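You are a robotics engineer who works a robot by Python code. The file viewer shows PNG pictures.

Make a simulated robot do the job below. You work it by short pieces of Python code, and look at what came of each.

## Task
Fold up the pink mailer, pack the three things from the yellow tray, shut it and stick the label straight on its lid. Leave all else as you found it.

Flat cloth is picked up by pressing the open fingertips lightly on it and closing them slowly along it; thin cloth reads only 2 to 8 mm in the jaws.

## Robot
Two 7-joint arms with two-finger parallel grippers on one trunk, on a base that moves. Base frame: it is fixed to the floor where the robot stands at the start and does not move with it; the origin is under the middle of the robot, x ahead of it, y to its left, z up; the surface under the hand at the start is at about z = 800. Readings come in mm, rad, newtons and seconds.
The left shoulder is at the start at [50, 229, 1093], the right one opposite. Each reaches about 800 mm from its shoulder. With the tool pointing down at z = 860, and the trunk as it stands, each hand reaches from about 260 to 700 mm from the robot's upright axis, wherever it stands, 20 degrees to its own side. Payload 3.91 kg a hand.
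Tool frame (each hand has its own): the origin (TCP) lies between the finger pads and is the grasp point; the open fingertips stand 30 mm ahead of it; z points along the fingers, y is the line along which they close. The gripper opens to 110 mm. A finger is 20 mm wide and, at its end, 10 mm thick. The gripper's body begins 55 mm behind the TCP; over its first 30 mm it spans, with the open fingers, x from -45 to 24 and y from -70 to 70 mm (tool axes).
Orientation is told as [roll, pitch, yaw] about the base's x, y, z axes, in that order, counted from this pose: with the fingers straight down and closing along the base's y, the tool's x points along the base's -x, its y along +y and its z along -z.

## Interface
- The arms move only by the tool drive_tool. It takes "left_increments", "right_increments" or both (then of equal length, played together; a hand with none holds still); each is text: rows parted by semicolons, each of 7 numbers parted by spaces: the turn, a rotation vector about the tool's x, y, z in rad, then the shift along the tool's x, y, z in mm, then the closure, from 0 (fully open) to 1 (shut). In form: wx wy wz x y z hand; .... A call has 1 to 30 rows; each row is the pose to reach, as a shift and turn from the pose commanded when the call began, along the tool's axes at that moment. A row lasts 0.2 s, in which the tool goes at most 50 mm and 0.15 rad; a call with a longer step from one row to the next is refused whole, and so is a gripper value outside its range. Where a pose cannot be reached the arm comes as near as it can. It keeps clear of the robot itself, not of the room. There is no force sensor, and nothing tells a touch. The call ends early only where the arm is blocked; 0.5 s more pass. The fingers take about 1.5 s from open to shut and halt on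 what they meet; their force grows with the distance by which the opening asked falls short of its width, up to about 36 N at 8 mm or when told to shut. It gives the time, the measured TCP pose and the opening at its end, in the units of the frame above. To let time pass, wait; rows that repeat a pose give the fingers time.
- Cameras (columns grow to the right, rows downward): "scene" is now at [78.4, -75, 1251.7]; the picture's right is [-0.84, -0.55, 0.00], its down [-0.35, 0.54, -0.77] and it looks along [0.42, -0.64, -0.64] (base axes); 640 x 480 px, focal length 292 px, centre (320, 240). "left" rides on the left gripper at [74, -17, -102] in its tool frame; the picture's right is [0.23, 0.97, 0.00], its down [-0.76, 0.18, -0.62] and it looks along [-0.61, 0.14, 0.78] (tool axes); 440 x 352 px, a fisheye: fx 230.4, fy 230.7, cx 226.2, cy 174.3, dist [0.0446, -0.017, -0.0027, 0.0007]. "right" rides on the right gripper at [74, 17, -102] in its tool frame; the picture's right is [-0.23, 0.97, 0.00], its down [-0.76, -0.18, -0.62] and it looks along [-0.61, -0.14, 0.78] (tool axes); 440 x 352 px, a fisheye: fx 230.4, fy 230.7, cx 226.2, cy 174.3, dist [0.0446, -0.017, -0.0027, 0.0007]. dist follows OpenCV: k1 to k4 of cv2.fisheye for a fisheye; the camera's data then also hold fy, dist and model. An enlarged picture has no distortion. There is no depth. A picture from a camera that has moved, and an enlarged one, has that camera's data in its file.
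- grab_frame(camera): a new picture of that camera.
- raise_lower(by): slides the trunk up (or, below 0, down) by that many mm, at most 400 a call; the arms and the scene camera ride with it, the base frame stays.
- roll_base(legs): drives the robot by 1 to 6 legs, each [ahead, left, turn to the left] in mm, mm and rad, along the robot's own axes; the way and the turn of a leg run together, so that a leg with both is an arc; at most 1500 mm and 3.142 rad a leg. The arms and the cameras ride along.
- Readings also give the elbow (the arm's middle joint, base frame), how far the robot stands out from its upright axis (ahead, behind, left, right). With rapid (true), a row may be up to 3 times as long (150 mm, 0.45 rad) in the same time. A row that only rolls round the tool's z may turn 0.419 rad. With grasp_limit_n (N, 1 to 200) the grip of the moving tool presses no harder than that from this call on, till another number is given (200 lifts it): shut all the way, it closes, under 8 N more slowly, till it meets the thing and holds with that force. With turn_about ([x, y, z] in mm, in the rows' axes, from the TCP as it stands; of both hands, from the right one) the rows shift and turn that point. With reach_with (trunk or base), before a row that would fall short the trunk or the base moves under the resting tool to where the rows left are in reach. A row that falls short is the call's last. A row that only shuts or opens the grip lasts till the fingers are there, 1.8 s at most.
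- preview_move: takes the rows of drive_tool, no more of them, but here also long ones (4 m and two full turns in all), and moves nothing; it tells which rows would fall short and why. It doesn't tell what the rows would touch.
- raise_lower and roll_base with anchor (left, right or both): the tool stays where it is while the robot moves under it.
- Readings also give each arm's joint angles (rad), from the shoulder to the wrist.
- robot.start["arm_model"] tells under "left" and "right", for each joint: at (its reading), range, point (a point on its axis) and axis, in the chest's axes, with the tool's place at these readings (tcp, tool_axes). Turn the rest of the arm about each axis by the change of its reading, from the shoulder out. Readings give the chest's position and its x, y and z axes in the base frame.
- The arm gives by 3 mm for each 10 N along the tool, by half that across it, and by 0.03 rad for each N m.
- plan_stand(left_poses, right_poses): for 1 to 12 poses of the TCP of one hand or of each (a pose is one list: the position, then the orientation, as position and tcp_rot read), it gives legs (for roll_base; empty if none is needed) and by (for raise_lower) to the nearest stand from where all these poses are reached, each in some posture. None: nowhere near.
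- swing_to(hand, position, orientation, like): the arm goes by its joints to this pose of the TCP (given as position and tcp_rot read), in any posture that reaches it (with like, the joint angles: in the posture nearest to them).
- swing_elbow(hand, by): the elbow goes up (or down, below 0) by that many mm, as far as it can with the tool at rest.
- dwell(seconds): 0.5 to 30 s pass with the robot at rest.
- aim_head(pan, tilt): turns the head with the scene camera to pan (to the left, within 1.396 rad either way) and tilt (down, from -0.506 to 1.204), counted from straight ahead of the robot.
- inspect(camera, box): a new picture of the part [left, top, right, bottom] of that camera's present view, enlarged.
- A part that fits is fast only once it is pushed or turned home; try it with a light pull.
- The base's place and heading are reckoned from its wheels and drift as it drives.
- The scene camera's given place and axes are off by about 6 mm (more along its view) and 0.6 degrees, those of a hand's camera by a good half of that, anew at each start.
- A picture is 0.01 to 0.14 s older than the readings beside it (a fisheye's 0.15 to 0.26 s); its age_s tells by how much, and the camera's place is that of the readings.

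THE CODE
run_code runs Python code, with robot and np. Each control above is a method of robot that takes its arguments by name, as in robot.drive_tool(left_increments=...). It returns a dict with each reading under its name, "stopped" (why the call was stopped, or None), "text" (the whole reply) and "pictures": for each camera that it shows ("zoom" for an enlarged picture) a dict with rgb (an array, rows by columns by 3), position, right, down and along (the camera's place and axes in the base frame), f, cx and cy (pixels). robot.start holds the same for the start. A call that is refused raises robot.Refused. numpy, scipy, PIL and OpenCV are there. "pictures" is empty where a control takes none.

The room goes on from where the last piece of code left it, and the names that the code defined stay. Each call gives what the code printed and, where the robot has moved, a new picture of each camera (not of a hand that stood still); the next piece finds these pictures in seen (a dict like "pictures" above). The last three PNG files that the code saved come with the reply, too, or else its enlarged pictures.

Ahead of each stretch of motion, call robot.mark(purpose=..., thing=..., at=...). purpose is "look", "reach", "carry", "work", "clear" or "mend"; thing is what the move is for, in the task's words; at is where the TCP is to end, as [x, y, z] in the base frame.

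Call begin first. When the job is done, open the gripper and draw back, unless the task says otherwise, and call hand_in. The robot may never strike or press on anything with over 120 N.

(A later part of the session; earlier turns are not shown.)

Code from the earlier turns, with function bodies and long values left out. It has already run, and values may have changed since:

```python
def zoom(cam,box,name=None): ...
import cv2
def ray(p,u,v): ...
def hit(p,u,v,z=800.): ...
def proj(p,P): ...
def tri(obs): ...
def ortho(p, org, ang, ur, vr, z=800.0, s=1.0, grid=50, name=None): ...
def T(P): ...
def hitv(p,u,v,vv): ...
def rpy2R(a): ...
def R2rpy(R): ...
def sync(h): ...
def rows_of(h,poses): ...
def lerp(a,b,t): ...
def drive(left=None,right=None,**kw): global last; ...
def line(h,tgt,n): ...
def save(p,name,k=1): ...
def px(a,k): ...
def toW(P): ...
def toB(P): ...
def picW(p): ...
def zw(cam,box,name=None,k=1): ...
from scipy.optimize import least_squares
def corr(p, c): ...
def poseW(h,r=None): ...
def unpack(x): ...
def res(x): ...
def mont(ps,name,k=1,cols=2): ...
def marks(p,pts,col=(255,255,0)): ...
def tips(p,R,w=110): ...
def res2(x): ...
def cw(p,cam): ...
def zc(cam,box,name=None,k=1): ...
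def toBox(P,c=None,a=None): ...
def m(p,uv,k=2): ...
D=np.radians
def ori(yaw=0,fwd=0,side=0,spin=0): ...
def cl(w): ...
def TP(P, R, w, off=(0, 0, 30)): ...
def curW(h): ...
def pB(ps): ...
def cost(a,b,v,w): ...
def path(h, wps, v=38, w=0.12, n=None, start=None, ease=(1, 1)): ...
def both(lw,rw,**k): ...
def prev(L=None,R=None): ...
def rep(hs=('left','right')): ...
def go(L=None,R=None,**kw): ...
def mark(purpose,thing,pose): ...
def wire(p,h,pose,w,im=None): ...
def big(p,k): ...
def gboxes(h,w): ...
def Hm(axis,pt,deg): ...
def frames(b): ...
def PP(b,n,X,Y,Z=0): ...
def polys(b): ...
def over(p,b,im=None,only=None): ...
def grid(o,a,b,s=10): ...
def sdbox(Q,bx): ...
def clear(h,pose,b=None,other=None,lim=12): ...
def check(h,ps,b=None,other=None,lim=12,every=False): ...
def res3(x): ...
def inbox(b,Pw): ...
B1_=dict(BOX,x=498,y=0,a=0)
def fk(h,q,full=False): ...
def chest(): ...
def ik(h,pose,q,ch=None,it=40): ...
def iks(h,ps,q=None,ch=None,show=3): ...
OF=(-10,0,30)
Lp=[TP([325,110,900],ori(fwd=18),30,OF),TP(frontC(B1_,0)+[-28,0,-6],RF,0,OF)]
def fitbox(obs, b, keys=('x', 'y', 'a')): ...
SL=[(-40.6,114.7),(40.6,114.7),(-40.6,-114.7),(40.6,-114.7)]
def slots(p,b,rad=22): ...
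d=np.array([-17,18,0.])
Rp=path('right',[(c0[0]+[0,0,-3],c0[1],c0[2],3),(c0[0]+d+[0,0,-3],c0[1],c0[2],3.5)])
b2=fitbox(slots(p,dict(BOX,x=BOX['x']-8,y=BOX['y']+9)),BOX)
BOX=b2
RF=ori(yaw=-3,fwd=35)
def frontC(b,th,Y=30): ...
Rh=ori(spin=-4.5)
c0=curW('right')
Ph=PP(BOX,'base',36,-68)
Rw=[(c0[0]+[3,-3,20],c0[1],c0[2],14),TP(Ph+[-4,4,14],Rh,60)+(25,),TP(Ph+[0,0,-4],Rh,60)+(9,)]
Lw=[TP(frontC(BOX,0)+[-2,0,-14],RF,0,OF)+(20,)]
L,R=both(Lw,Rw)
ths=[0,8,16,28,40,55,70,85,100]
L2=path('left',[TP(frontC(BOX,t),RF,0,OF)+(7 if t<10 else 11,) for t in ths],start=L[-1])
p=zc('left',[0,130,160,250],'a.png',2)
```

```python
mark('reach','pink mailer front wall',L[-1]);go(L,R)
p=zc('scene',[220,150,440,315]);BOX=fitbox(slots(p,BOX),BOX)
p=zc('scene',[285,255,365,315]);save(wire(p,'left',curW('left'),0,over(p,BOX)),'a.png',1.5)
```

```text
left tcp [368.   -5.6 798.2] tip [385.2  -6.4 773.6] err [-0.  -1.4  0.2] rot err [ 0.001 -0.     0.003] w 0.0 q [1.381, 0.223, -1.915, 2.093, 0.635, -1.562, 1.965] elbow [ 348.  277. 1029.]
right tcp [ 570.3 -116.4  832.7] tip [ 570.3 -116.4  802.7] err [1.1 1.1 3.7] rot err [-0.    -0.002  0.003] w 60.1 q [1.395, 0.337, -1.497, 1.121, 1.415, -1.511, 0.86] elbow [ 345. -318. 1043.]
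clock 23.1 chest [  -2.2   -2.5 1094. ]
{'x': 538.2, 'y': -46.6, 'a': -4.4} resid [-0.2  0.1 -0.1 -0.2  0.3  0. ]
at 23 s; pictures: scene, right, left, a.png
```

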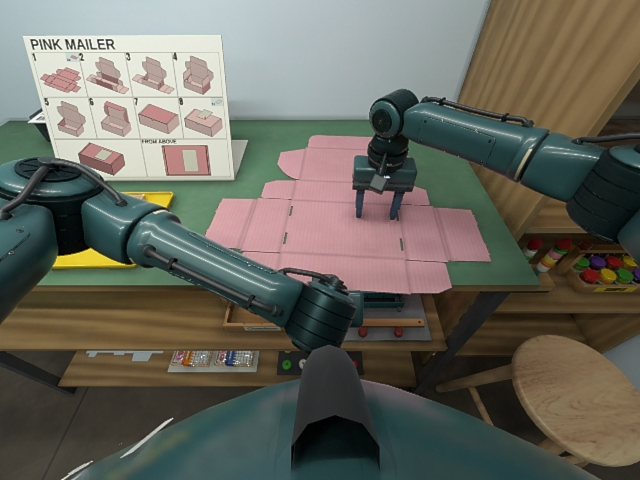

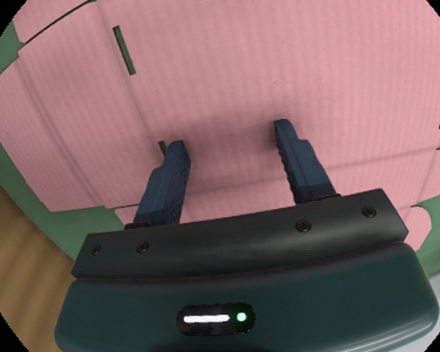

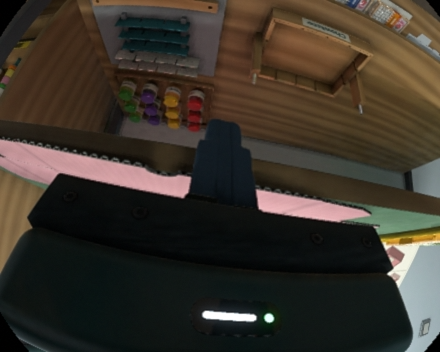

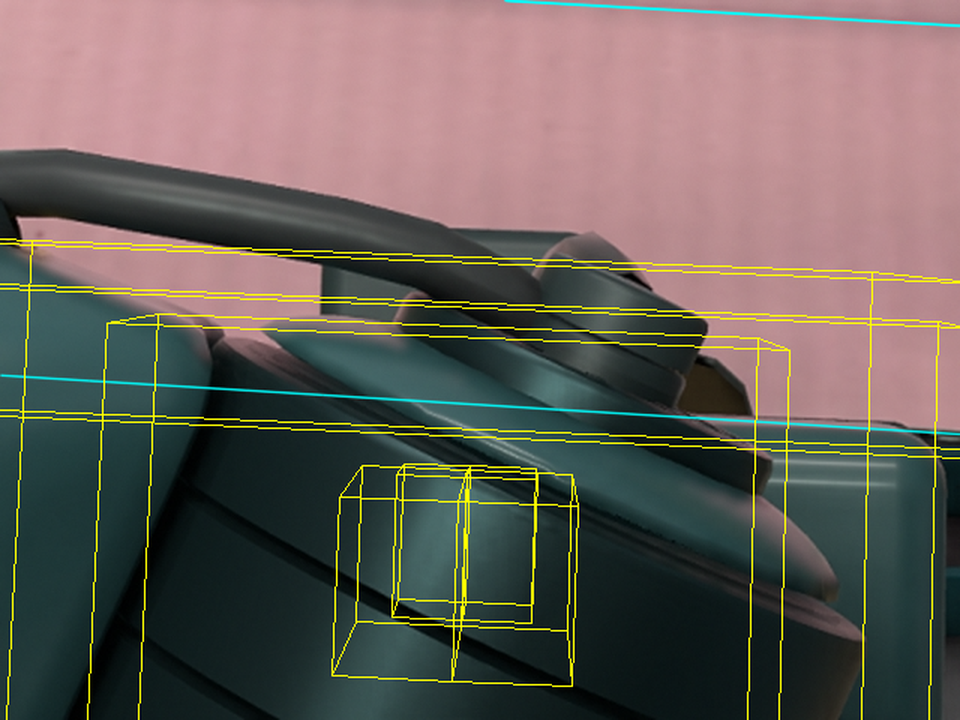

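```python
_g=gboxes
def gboxes(h,w):
    b=_g(h,w);b['body']=((-25,24),(-58,58),(-102,-68));b['block']=((-46,-24),(-21,21),(-102,-66));return b
L2=path('left',[TP(frontC(BOX,t),RF,0,OF)+(7 if t<10 else 11,) for t in ths])
mark('work','pink mailer front wall',L2[-1]);go(L2)
p=zc('scene',[220,150,440,315]);save(over(p,dict(BOX,F=100)),'a.png',1.5)
```

```text
left tcp [444.7 -10.5 882.1] tip [461.7 -11.2 857.4] err [-2.4 -0.3  1.2] rot err [0.004 0.007 0.005] w 0.0 q [1.527, 0.271, -1.726, 1.948, 0.866, -1.496, 1.703] elbow [ 351.  290. 1082.]
clock 26.6 chest [  -2.    -1.3 1098.6]
at 27 s; pictures: scene, left, a.png
```

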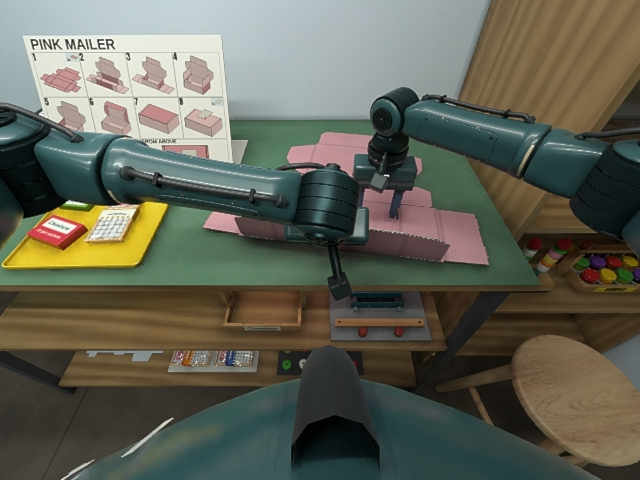

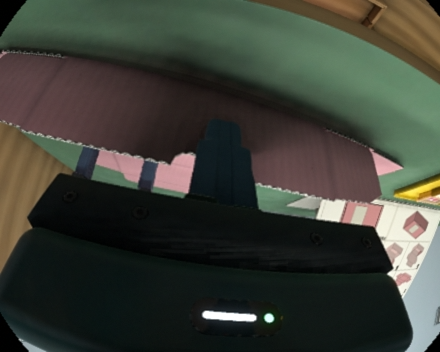

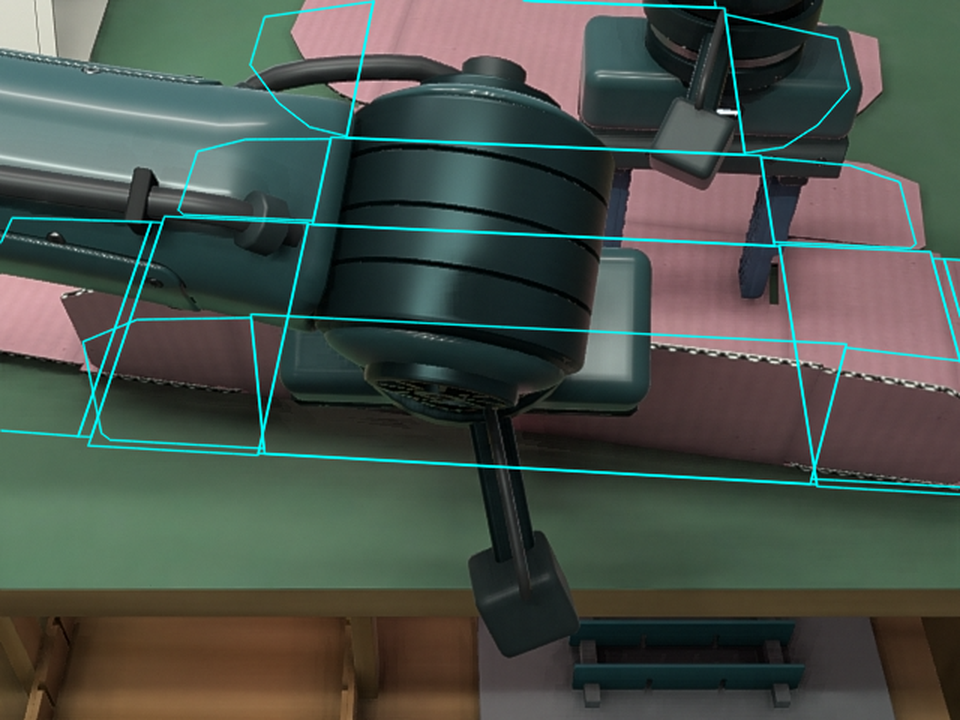

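```python
rep()
P1=zc('scene',[370,170,510,275],'a.png',2)
P2=zc('scene',[190,180,310,270],'b.png',1.5)
P3=cw(robot.grab_frame(camera='right')['pictures']['right'],'right');save(P3,'c.png',2)
```

```text
left tcp [444.7 -10.5 882.1] tip [461.7 -11.2 857.4] err [-2.4 -0.3  1.2] rot err [0.004 0.007 0.005] w 0.0 q [1.527, 0.271, -1.726, 1.948, 0.866, -1.496, 1.703] elbow [ 351.  290. 1082.]
right tcp [ 571.4 -115.6  835.5] tip [ 571.6 -115.5  805.5] err [2.2 1.9 6.5] rot err [ 0.004 -0.009  0.001] w 59.9 q [1.41, 0.339, -1.529, 1.119, 1.436, -1.485, 0.862] elbow [ 346. -316. 1052.]
clock 26.6 chest [  -2.    -1.3 1098.6]
at 27 s; pictures: a.png, b.png, c.png
```

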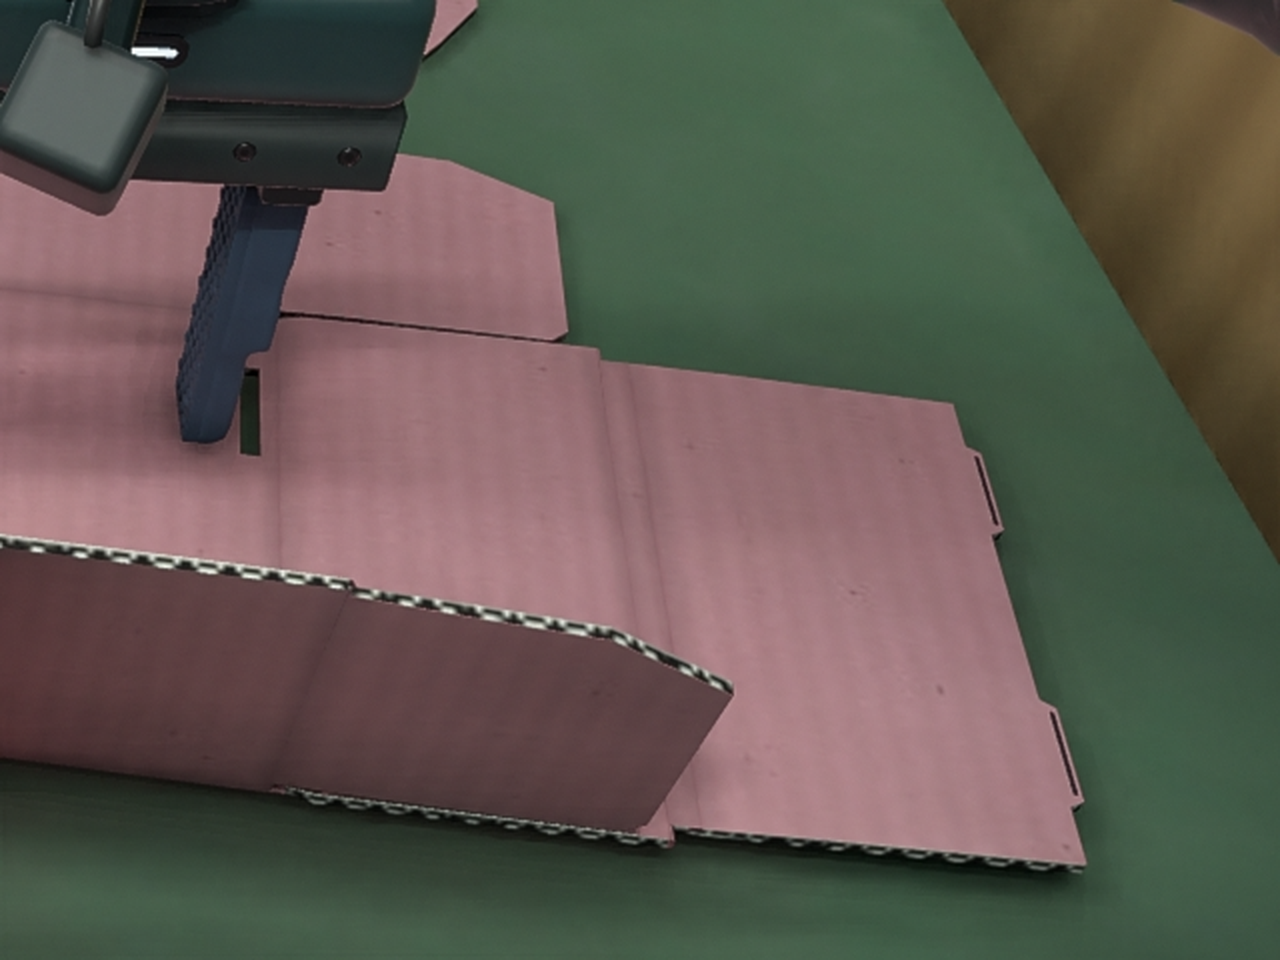

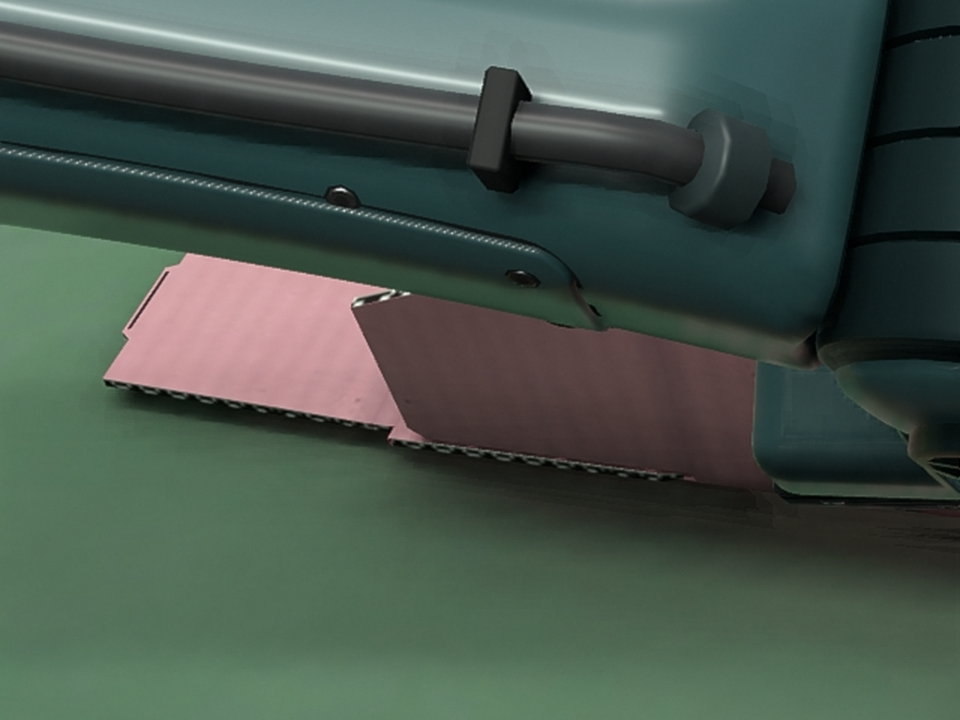

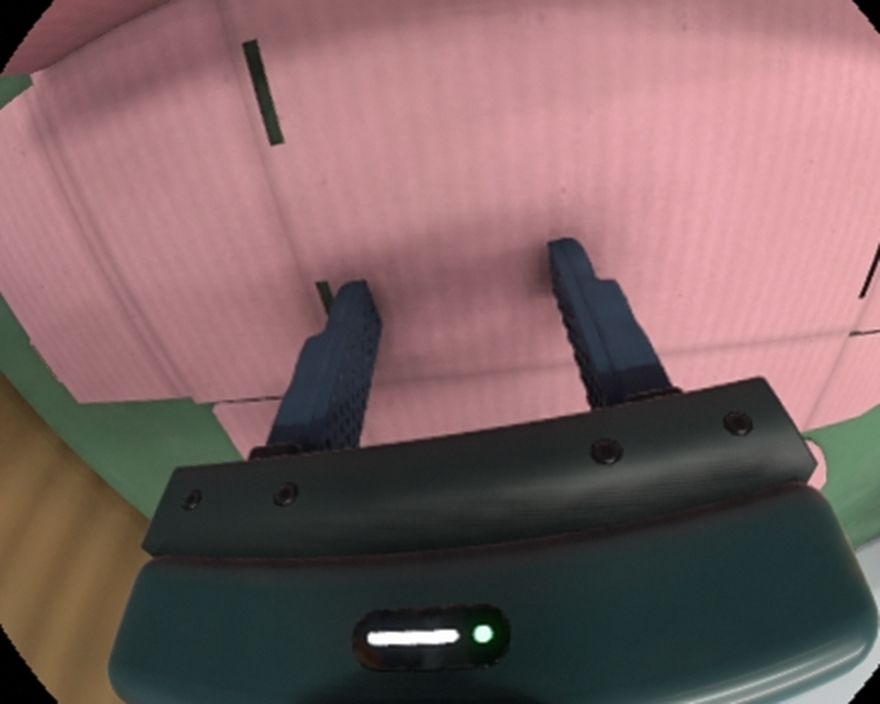

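```python
obs=[(P1,px((250,412),2),'base',40.6,-114.7),(P1,px((599,349),2),'sR',78,-197),(P1,px((953,404),2),'rR',71,-276),(P1,px((1085,865),2),'rR',-71,-276),(P1,px((673,842),2),'sR',-78,-197),
(P1,px((353,581),2),'F',-151.5,-118.6),(P1,px((733,688),2),'eFR',-133.3,-190.6),(P2,px((104,380),1.5),'rL',-71,276),(P2,px((388,438),1.5),'sL',-78,197),(P2,px((352,301),1.5),'eFL',-133.3,190.6),
(P3,px((263,93),2),'base',-40.6,-114.7)]
b2=fitbox(obs,dict(BOX,F=90),('x','y','a','F','pitch','roll','dz'))
```

```text
{'x': 552.7, 'y': -43.9, 'a': -10.5, 'F': 77.7, 'pitch': 2.6, 'roll': -0.3, 'dz': 7.4} resid [ 0.3 -0.7  0.3 -0.  -0.3  0.6 -0.2  0.8 -0.  -0.3 -0.3 -0.1 -0.  -0.6  0.1  0.1 -0.1  0.  -0.4  0.5 -0.8  0.6]
at 27 s; pictures: none, as the robot has not moved
```

```python
c0=curW('left')
Lp=path('left',[(c0[0]+[-14,2,-10],c0[1],c0[2],10),(c0[0]+[-45,8,-22],c0[1],c0[2],16)])
mark('clear','pink mailer front wall',Lp[-1]);go(Lp);rep(['right'])
P1=zc('scene',[370,170,510,275],'a.png',2)
P2=zc('scene',[190,180,310,270],'b.png',1.5)
```

```text
left tcp [402.8  -2.6 859.5] tip [420.   -3.3 834.9] err [ 0.7 -0.5  0.6] rot err [ 0.002 -0.     0.006] w 0.0 q [1.47, 0.278, -1.773, 2.079, 0.778, -1.566, 1.826] elbow [ 349.  292. 1063.]
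clock 28.2 chest [  -1.9   -1.4 1098.4]
right tcp [ 571.1 -118.2  831.6] tip [ 571.2 -118.2  801.6] err [ 1.9 -0.7  2.6] rot err [ 0.001 -0.004  0.004] w 59.9 q [1.407, 0.337, -1.531, 1.117, 1.435, -1.485, 0.86] elbow [ 344. -314. 1050.]
clock 28.2 chest [  -1.9   -1.4 1098.4]
at 28 s; pictures: scene, left, a.png, b.png
```

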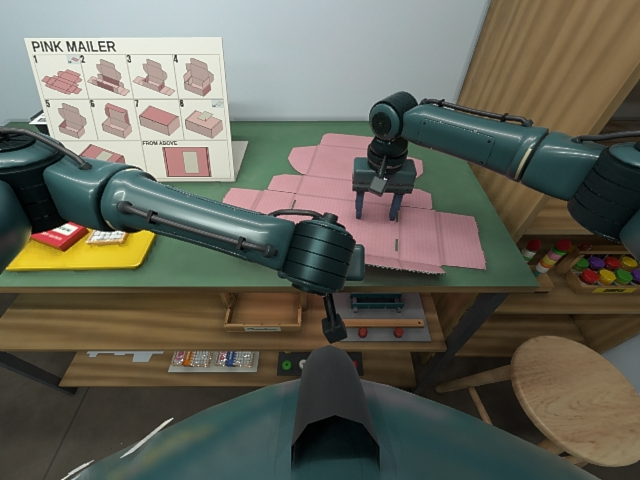

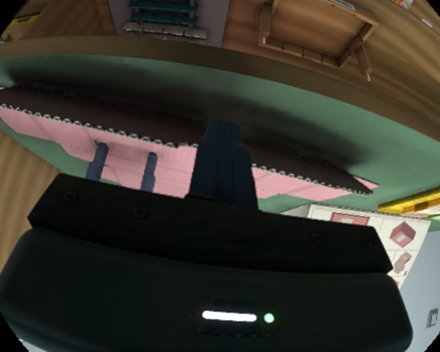

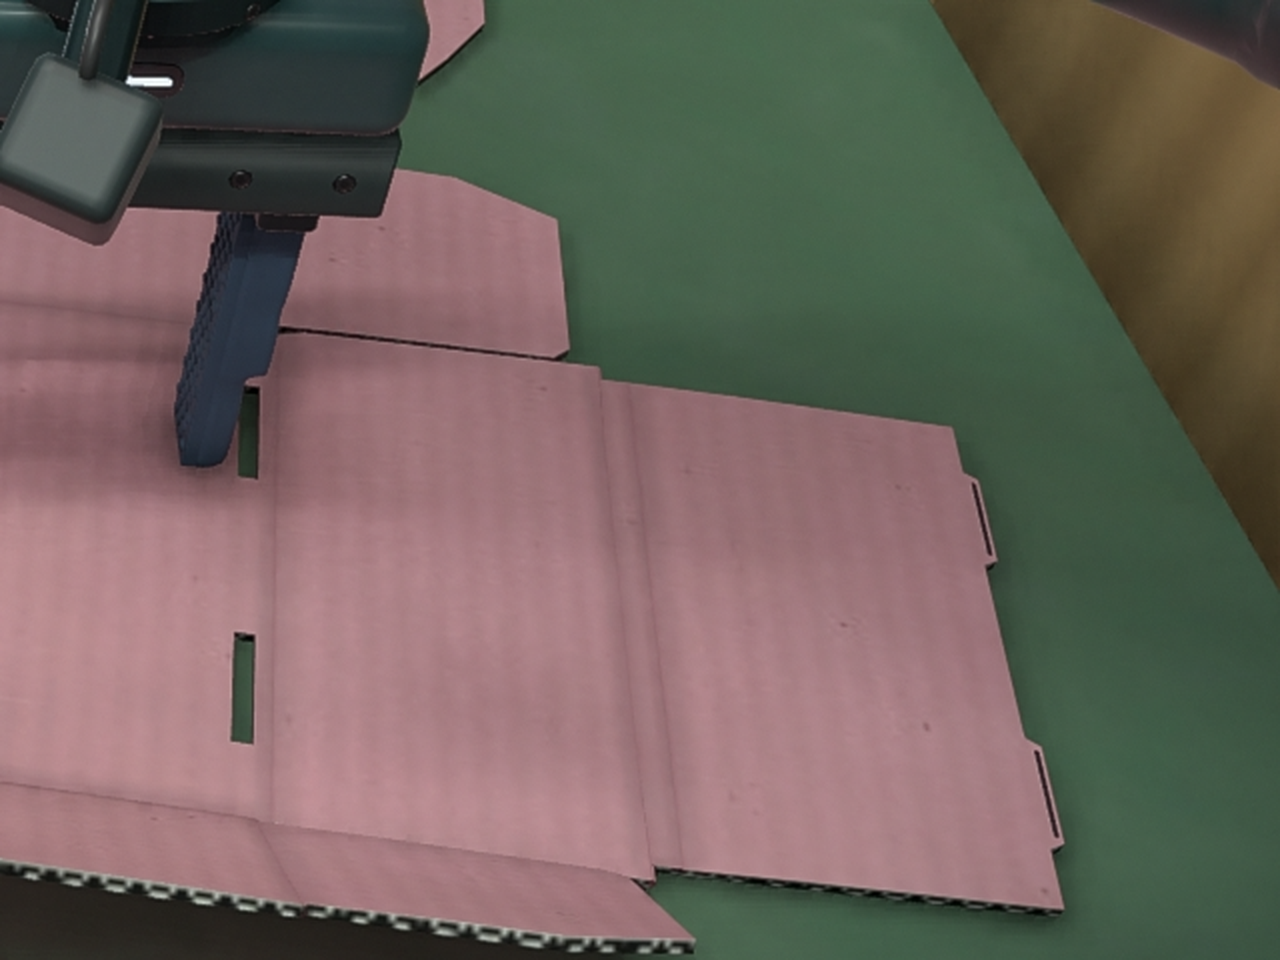

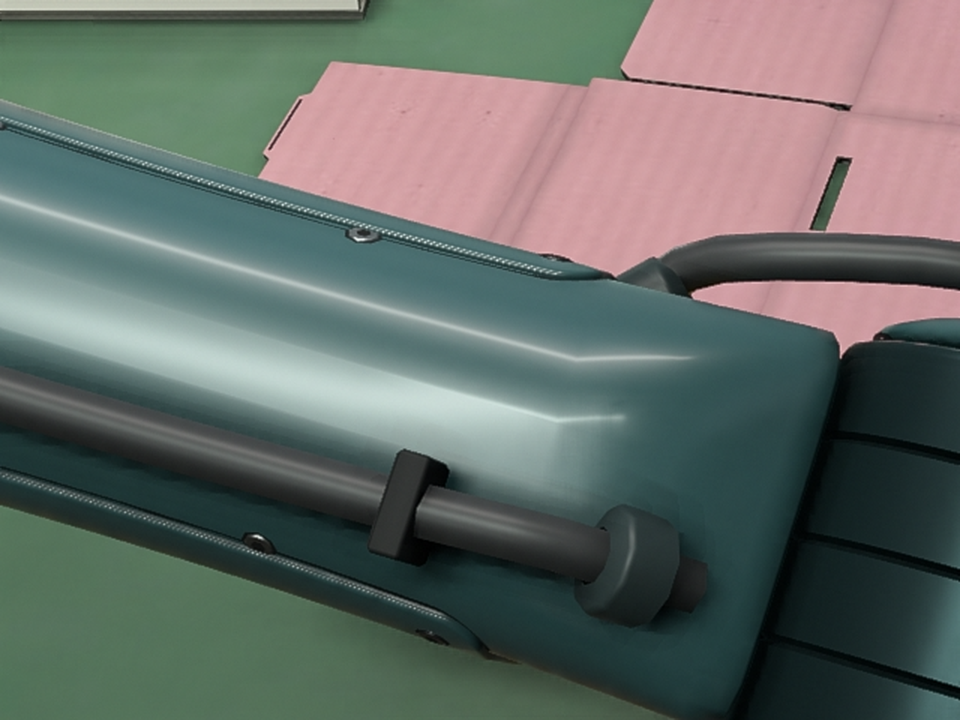

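```python
obs=[(P1,px((248,433),2),'base',40.6,-114.7),(P1,px((243,688),2),'base',-40.6,-114.7),(P1,px((599,367),2),'sR',78,-197),(P1,px((951,428),2),'rR',71,-276),(P1,px((1063,908),2),'rR',-71,-276),
(P1,px((693,939),2),'eFR',-133.3,-190.6),(P1,px((299,903),2),'F',-151.5,-118.6),(P2,px((331,62),1.5),'rL',71,276),(P2,px((831,193),1.5),'base',40.6,114.7)]
b3=fitbox(obs,dict(b2,F=40,dz=0,pitch=0,roll=0),('x','y','a','F','dz'))
print(clear('left',(poseW('left')+(1,)),b3))
P3=zc('left',[150,90,300,210]);save(over(P3,b3),'a.png',2)
```

```text
{'x': 553.3, 'y': -44.4, 'a': -11.0, 'F': 39.7, 'dz': -0.4} resid [ 0.2 -0.8  0.  -0.3 -0.1  0.2 -0.8  0.3 -1.   1.   0.6  0.2  1.6  0.2 -0.  -0.7 -0.4 -0.3]
{'tip+/F': 1.9, 'tip-/F': 0.7}
at 28 s; pictures: a.png
```

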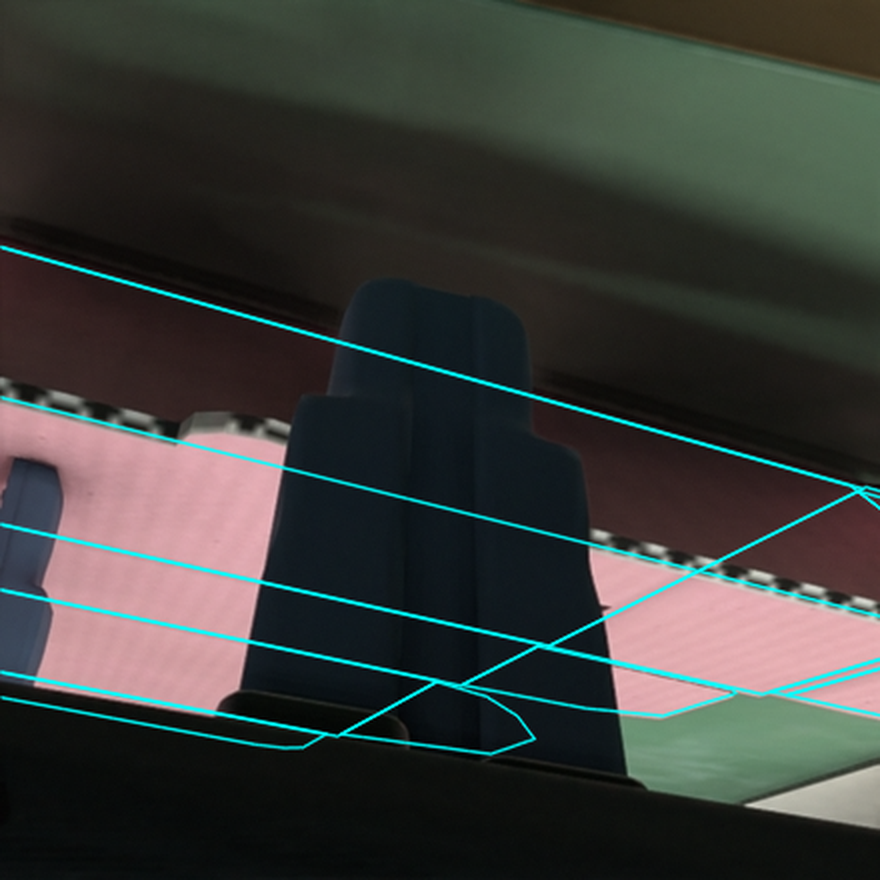

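```python
BOX=dict(b3,dz=0)
c0=curW('left');c1=curW('right')
Lw=[(c0[0]+[-26,6,-6],c0[1],1.,16),TP([395,120,890],ori(fwd=22,side=-15,spin=-20),0),TP([450,230,915],ori(fwd=0,side=-40,spin=-55),0)]
Rw=[(c1[0]+[0,0,22],c1[1],c1[2],8),TP([520,-140,900],ori(yaw=-11,fwd=5,spin=45),55),TP([440,-135,935],ori(yaw=-11,fwd=18,spin=85),50)]
L,R=both(Lw,Rw);check('left',L,BOX,R);check('right',R,BOX);iks('left',L,show=5);iks('right',R,show=5);ok=prev(L,R)
```

```text
left 16 rows; nearest: {'tip+/F': (11.2, 0), 'tip-/F': (10.1, 0)}
right 16 rows; nearest: {'tip+/table': (0.8, 0), 'tip-/table': (0.8, 0), 'tip+/base': (-0.1, 0), 'tip-/base': (-0.1, 0), 'tip-/sR': (11.9, 0)}
0 [ 1.46  0.28 -1.78  2.1   0.76 -1.58  1.85] 0.0 0.0 elb [ 349.  293. 1061.] wr [ 285.    4. 1011.]
5 [ 1.59  0.71 -1.73  2.34  0.98 -1.31  1.46] 0.0 0.0 elb [ 296.  414. 1099.] wr [ 295.  116. 1061.]
10 [ 1.65  1.22 -1.68  2.2   1.64 -0.99  0.33] 0.0 0.0 elb [ 174.  512. 1106.] wr [ 357.  274. 1093.]
15 [ 1.56  1.19 -1.61  1.72  2.2  -1.2  -0.56] 0.0 0.0 elb [ 182.  508. 1097.] wr [ 450.  371. 1084.]
left min margin (np.float64(0.15), 'j4', 6) worst err 0.0
0 [ 1.4   0.34 -1.53  1.12  1.44 -1.49  0.86] 0.0 0.0 elb [ 343. -314. 1050.] wr [ 569. -118. 1022.]
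5 [ 1.49  0.43 -1.52  1.3   1.46 -1.56  0.64] 0.0 0.0 elb [ 338. -341. 1077.] wr [ 547. -124. 1077.]
10 [ 1.6   0.6  -1.5   1.7   1.45 -1.62  0.3 ] 0.0 0.0 elb [ 316. -388. 1107.] wr [ 469. -131. 1131.]
15 [ 1.66  0.69 -1.52  2.07  1.37 -1.64  0.07] 0.0 0.0 elb [ 299. -412. 1122.] wr [ 373. -122. 1144.]
right min margin (np.float64(0.37), 'j6', 12) worst err 0.0
preview 16 rows: every row is in reach
at 28 s; pictures: scene
```

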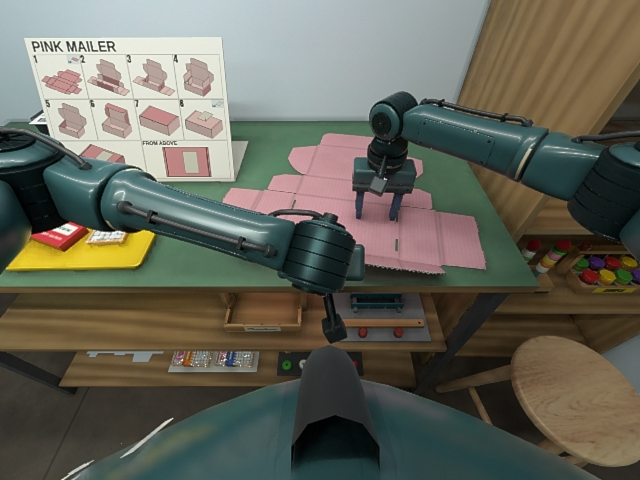

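```python
mark('reach','pink mailer front wall',R[-1]);go(L,R)
P1=zc('scene',[200,160,500,320],'a.png',2)
```

```text
left tcp [452.2 247.4 936.8] tip [452.3 228.  913.9] err [ 2.2 -1.9 -1.2] rot err [-0.002 -0.003  0.002] w 0.0 q [1.539, 1.182, -1.588, 1.719, 2.189, -1.199, -0.562] elbow [ 186.  506. 1097.]
right tcp [ 431.1 -133.9  965.9] tip [ 440.3 -135.5  937.4] err [ 0.2 -0.7  2.4] rot err [ 0.005 -0.004 -0.004] w 51.2 q [1.651, 0.7, -1.506, 2.079, 1.363, -1.637, 0.077] elbow [ 300. -412. 1120.]
clock 32.0 chest [  -1.4   -1.8 1099.8]
at 32 s; pictures: scene, right, left, a.png
```

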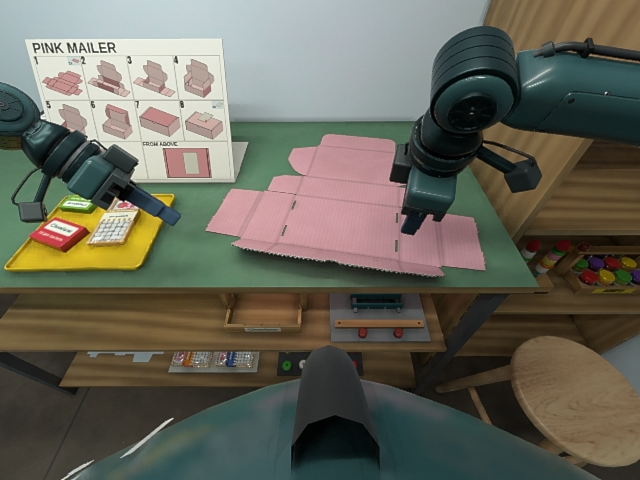

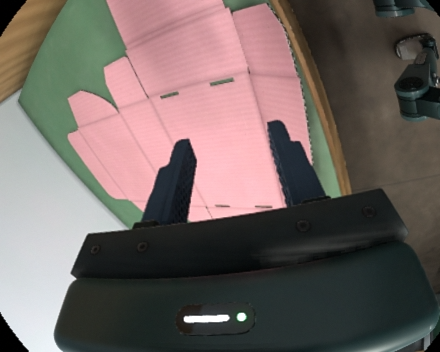

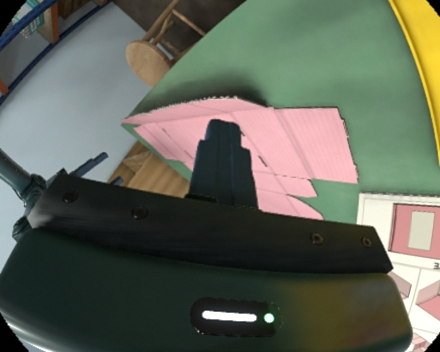

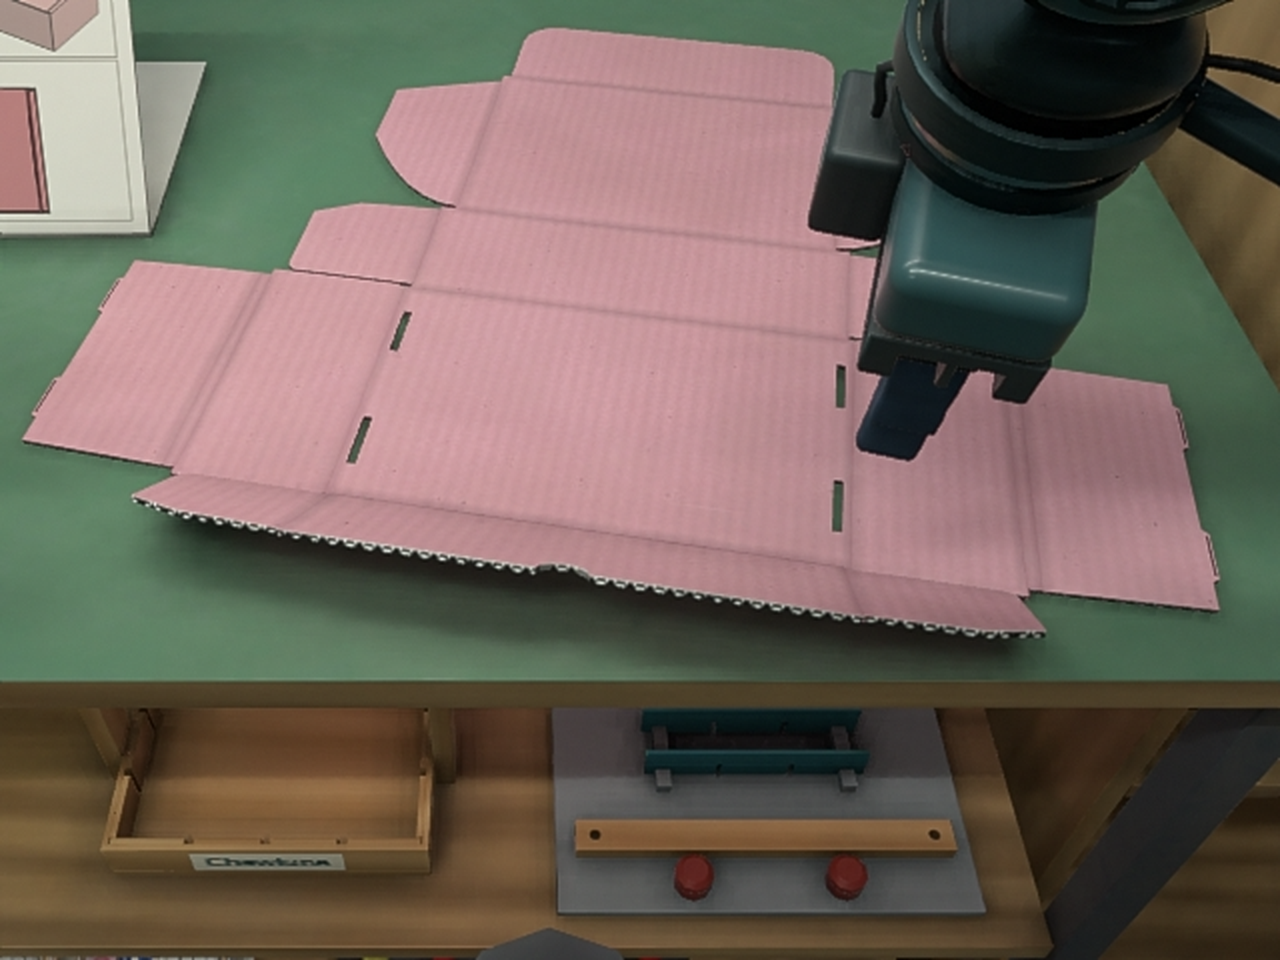

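```python
def O(p,k,lst): return [(p,px(uv,k),n,X,Y) for uv,n,X,Y in lst]
obs=O(P1,2,[((401,331),'base',40.6,114.7),((359,440),'base',-40.6,114.7),((840,386),'base',40.6,-114.7),((838,506),'base',-40.6,-114.7),((135,261),'rL',71,276),((24,439),'rL',-71,276),((1218,608),'rR',-71,-276),((1168,384),'rR',71,-276),((133,496),'eFL',-133.3,190.6),((1046,631),'eFR',-133.3,-190.6)])
BOX=fitbox(obs,BOX,('x','y','a','F','dz'))
```

```text
{'x': 553.7, 'y': -44.5, 'a': -10.9, 'F': 36.5, 'dz': -0.8} resid [-0.1 -0.4  0.5 -0.3  0.5 -0.4  0.3 -0.5  0.2 -0.6 -0.4  0.5 -0.3  0.9 -1.2  0.4 -0.1  0.3  0.7 -0.1]
at 32 s; pictures: none, as the robot has not moved
```

```python
BOX['dz']=0
def pinchF(b,th,w,Y=-35,r=34,off=0,up=0):
    R=ori(yaw=b['a'],fwd=90-th,spin=90);t=D(th)
    P=PP(dict(b,pitch=0,roll=0),'base',-77-r*np.cos(t)+off*np.sin(t),Y,-1.2+r*np.sin(t)+off*np.cos(t)+up)
    return TP(P,R,w)
Rw=[pinchF(BOX,50,36,r=112,off=-14),pinchF(BOX,44,30,r=78,off=-8)+(20,),pinchF(BOX,44,30,r=34,off=-1)+(14,)]
Ra=path('right',Rw);check('right',Ra,BOX,curW('left'));iks('right',Ra,show=0);prev(R=Ra)
B2_=dict(BOX,x=478,y=-24,a=8)
def mixb(a,b,t): return {k:a.get(k,0)+(b.get(k,0)-a.get(k,0))*t for k in b}
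keys=[(0.25,52),(0.6,66),(0.9,85),(1,105),(1,120),(1,132)]
Rf=path('right',[pinchF(mixb(BOX,B2_,t),th,0,up=2) for t,th in keys],v=22,w=0.11,start=pinchF(BOX,44,0))
iks('right',Ra+Rf,show=6);check('right',Rf,None,curW('left'));print(clear('right',Rf[-1],dict(B2_,F=132)))
print('pitch up');iks('right',[pinchF(dict(B2_,x=x),th,0,up=2) for x,th in((478,90),(478,60),(478,45),(500,45))],show=1)
```

```text
right 10 rows; nearest: {'tip+/table': (5.4, 9), 'tip+/F': (8.6, 9), 'fin+/F': (6.5, 9)}
right min margin (np.float64(0.25), 'j4', 3) worst err 0.0
preview 10 rows: every row is in reach
0 [ 1.64  0.63 -1.54  2.14  1.3  -1.65  0.18] 0.0 0.0 elb [ 310. -398. 1120.] wr [ 348. -100. 1132.]
6 [ 1.69  0.21 -2.06  2.18  0.75 -1.64  0.73] 0.0 0.0 elb [ 355. -279. 1126.] wr [265. -25. 993.]
12 [ 1.74  0.38 -2.03  2.16  0.92 -1.35  0.43] 0.0 0.0 elb [ 340. -330. 1142.] wr [ 308.  -58. 1018.]
18 [ 1.75  0.43 -1.91  1.82  1.7  -1.29 -0.36] 0.0 0.0 elb [ 335. -343. 1143.] wr [ 419.  -68. 1057.]
24 [ 1.64  0.08 -2.12  0.99  2.36 -1.72 -0.95] 0.0 0.0 elb [ 359. -237. 1111.] wr [ 565.  -47. 1001.]
25 [ 1.65  0.01 -2.23  0.89  2.48 -1.76 -1.03] 0.0 0.0 elb [ 359. -218. 1111.] wr [575. -46. 993.]
right min margin (np.float64(0.25), 'j4', 3) worst err 0.0
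right 16 rows; nearest: {}
{'tip+/F': 1.1, 'fin+/F': 1.1, 'tip-/F': -1.1, 'fin-/F': -1.1}
pitch up
0 [ 1.48  0.49 -1.6   1.87  1.47 -1.53 -0.33] 0.0 0.0 elb [ 330. -360. 1073.] wr [ 407.  -69. 1058.]
1 [ 1.47  0.57 -1.77  2.31  0.8  -1.48  0.11] 0.0 0.0 elb [ 318. -382. 1067.] wr [ 281.  -87. 1024.]
2 [ 1.39  0.54 -1.93  2.42  0.36 -1.61  0.29] 0.0 0.0 elb [ 318. -375. 1044.] wr [229. -94. 983.]
3 [ 1.41  0.56 -1.92  2.36  0.39 -1.53  0.25] 0.0 0.0 elb [ 317. -380. 1050.] wr [251. -94. 983.]
right min margin (np.float64(0.1), 'j4', 2) worst err 0.0
at 32 s; pictures: scene
```

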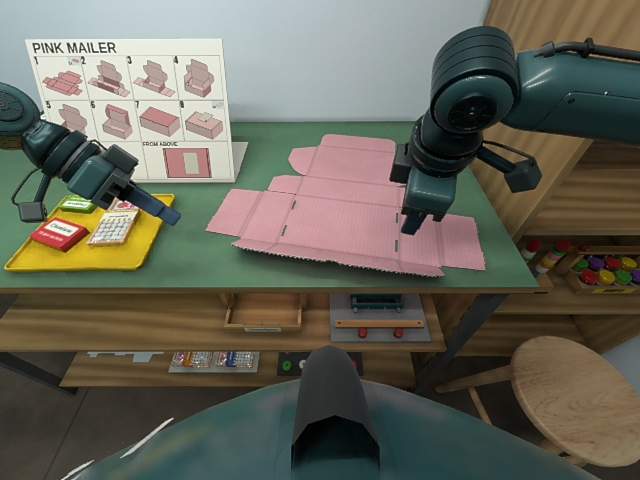

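```python
mark('reach','pink mailer front wall',Ra[-1]);go(R=Ra)
p=cw(robot.grab_frame(camera='right')['pictures']['right'],'right');save(over(big(p,2),BOX,only=['F','base','eFR']),'a.png')
```

```text
right tcp [426.4 -55.1 844.8] tip [447.6 -59.1 824. ] err [ 0.8  0.4 -0.7] rot err [ 0.002 -0.002 -0.001] w 29.7 q [1.562, 0.297, -1.991, 2.107, 0.639, -1.637, 0.583] elbow [ 350. -303. 1086.]
clock 34.4 chest [  -1.6   -1.4 1098.8]
at 34 s; pictures: scene, right, a.png
```

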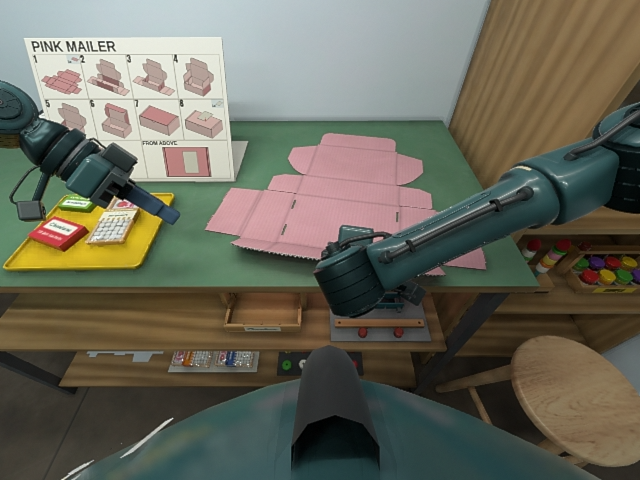

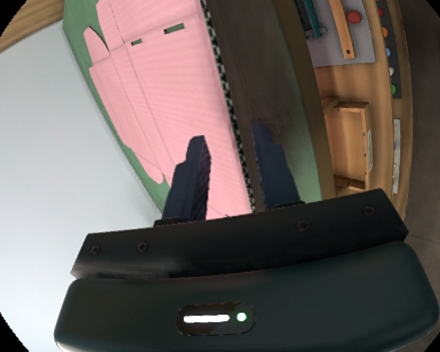

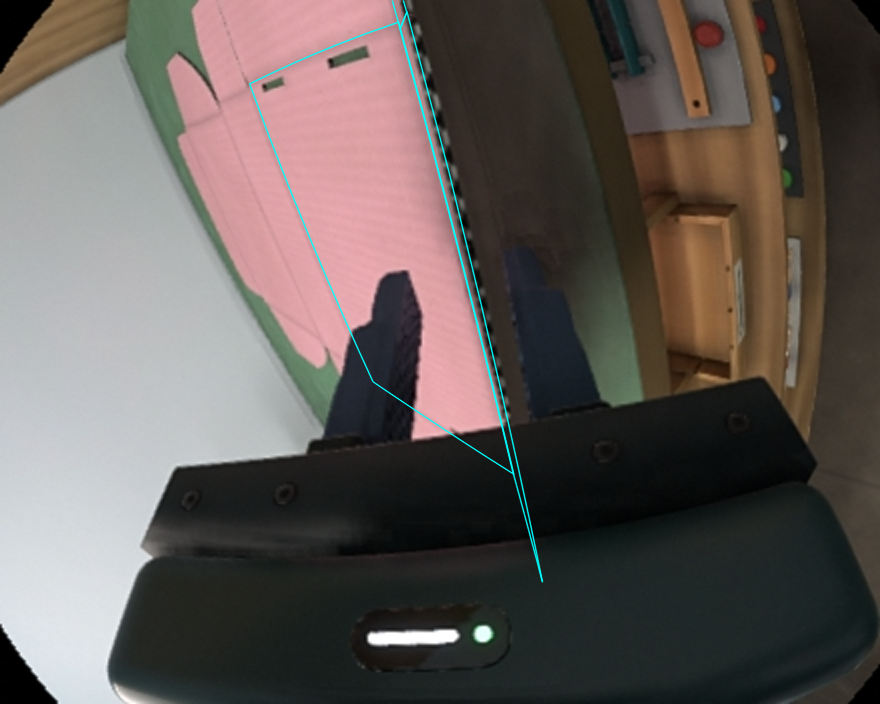

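```python
mark('reach','pink mailer front wall',pinchF(BOX,44,0))
go(R=[pinchF(BOX,44,15),pinchF(BOX,44,0),pinchF(BOX,44,0),pinchF(BOX,44,0)])
P1=zc('scene',[200,160,500,320]);save(over(big(P1,1.6),dict(BOX,F=44)),'a.png')
```

```text
right tcp [425.7 -55.9 846.6] tip [447.  -59.9 825.8] err [-0.5 -0.3  0.3] rot err [ 0.    -0.004  0.   ] w 2.4 q [1.564, 0.3, -1.993, 2.11, 0.637, -1.637, 0.583] elbow [ 348. -303. 1088.]
clock 35.8 chest [  -1.6   -1.4 1098.8]
at 36 s; pictures: scene, right, a.png
```

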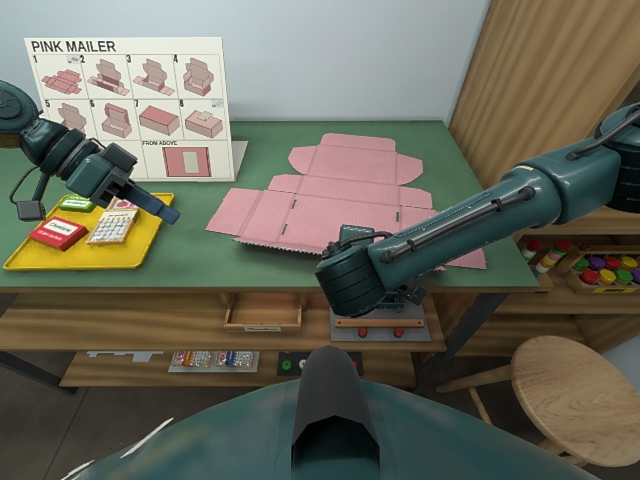

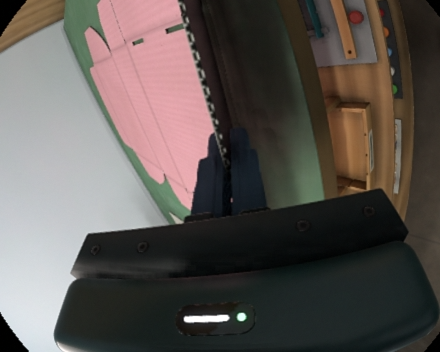

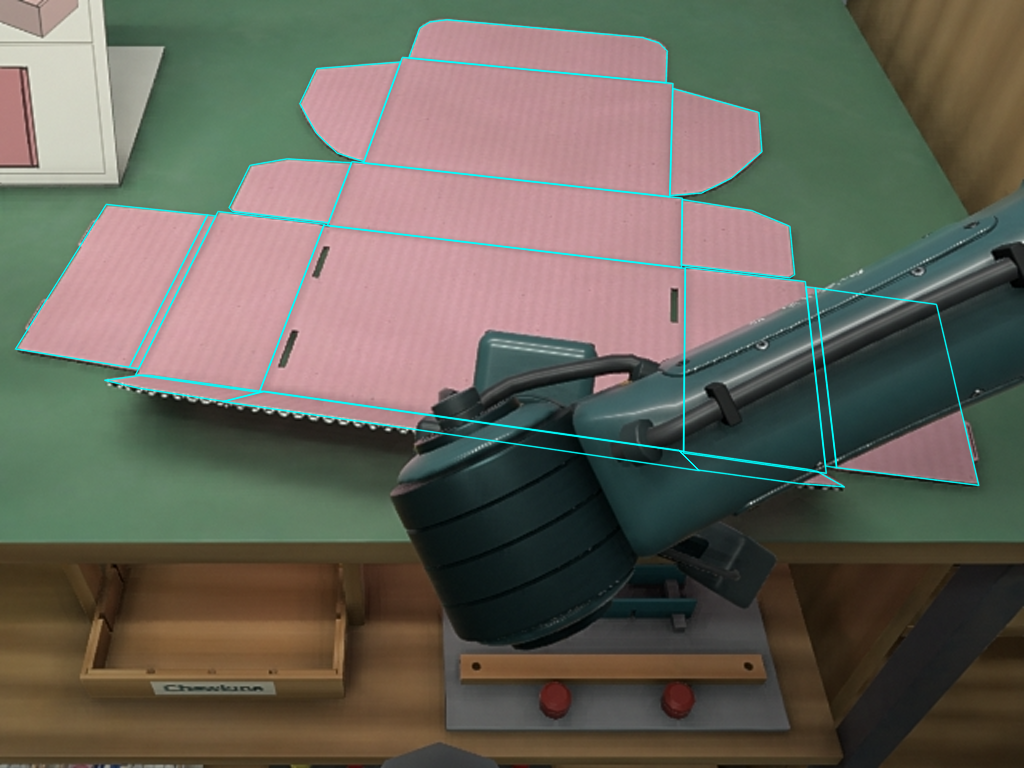

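```python
keys=[(0.25,52),(0.6,66),(0.9,85),(1,105),(1,120),(1,134)]
Rf=path('right',[pinchF(mixb(BOX,B2_,t),th,0,up=2) for t,th in keys],v=20,w=0.10)
if prev(R=Rf):
    mark('work','pink mailer front wall',Rf[-1]);go(R=Rf)
    P1=zc('scene',[170,130,490,370]);save(over(big(P1,1.8),dict(B2_,F=134)),'a.png')
```

```text
preview 18 rows: every row is in reach
right tcp [451.4 -63.6 851. ] tip [430.9 -66.4 829.3] err [ 0.8 -0.4  1.2] rot err [ 0.004 -0.005 -0.003] w 2.4 q [1.452, 0.079, -1.758, 0.84, 2.072, -1.962, -0.901] elbow [ 356. -235. 1056.]
clock 39.8 chest [  -1.3   -1.6 1096.3]
at 40 s; pictures: scene, right, a.png
```

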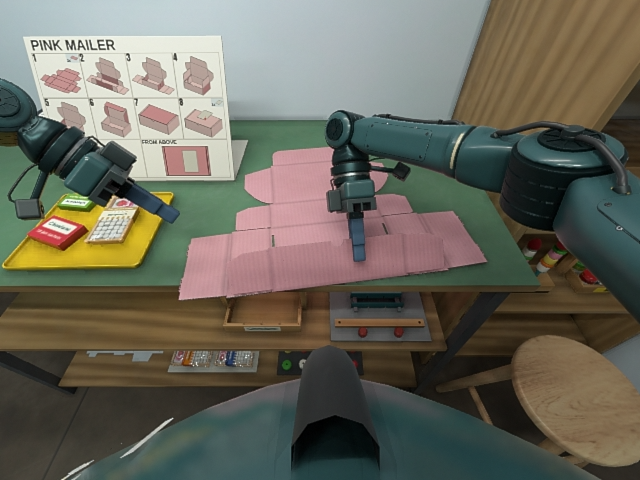

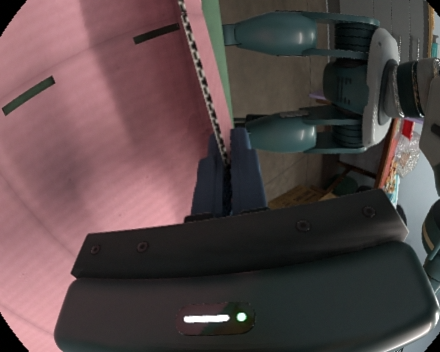

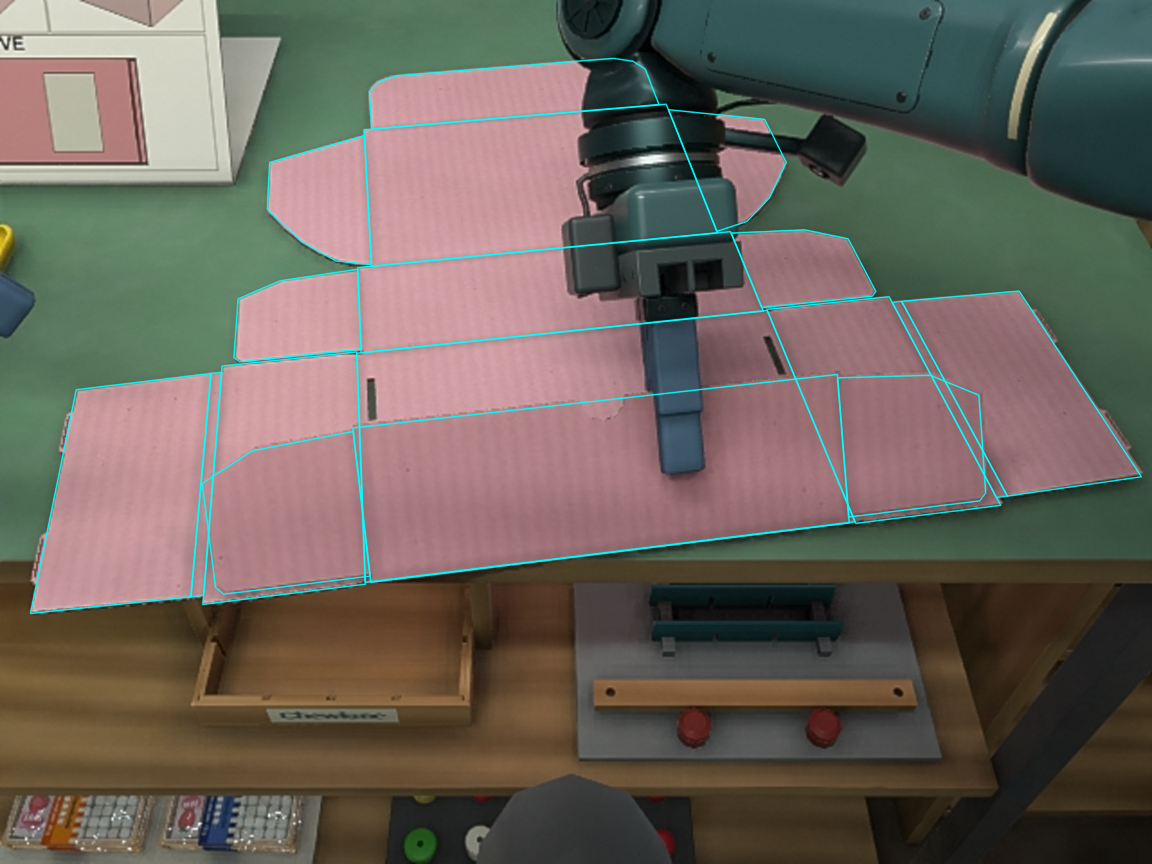

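```python
BOX=dict(B2_,F=90)
Rb=path('right',[pinchF(BOX,th,0,up=u) for th,u in((120,2),(105,1.5),(88,1))],w=0.13)+[pinchF(BOX,88,14,up=1),pinchF(BOX,88,30,up=1)]
mark('work','pink mailer front wall',Rb[-1]);go(R=Rb)
P1=zc('scene',[170,130,490,370]);save(over(big(P1,2),BOX),'a.png')
```

```text
right tcp [405.6 -72.  866. ] tip [406.8 -71.8 836. ] err [ 1.2 -2.3 -0.8] rot err [ 0.003 -0.004 -0.004] w 29.7 q [1.649, 0.494, -1.798, 1.908, 1.539, -1.356, -0.293] elbow [ 329. -360. 1117.]
clock 42.3 chest [  -1.7   -2.  1098.8]
at 42 s; pictures: scene, right, a.png
```

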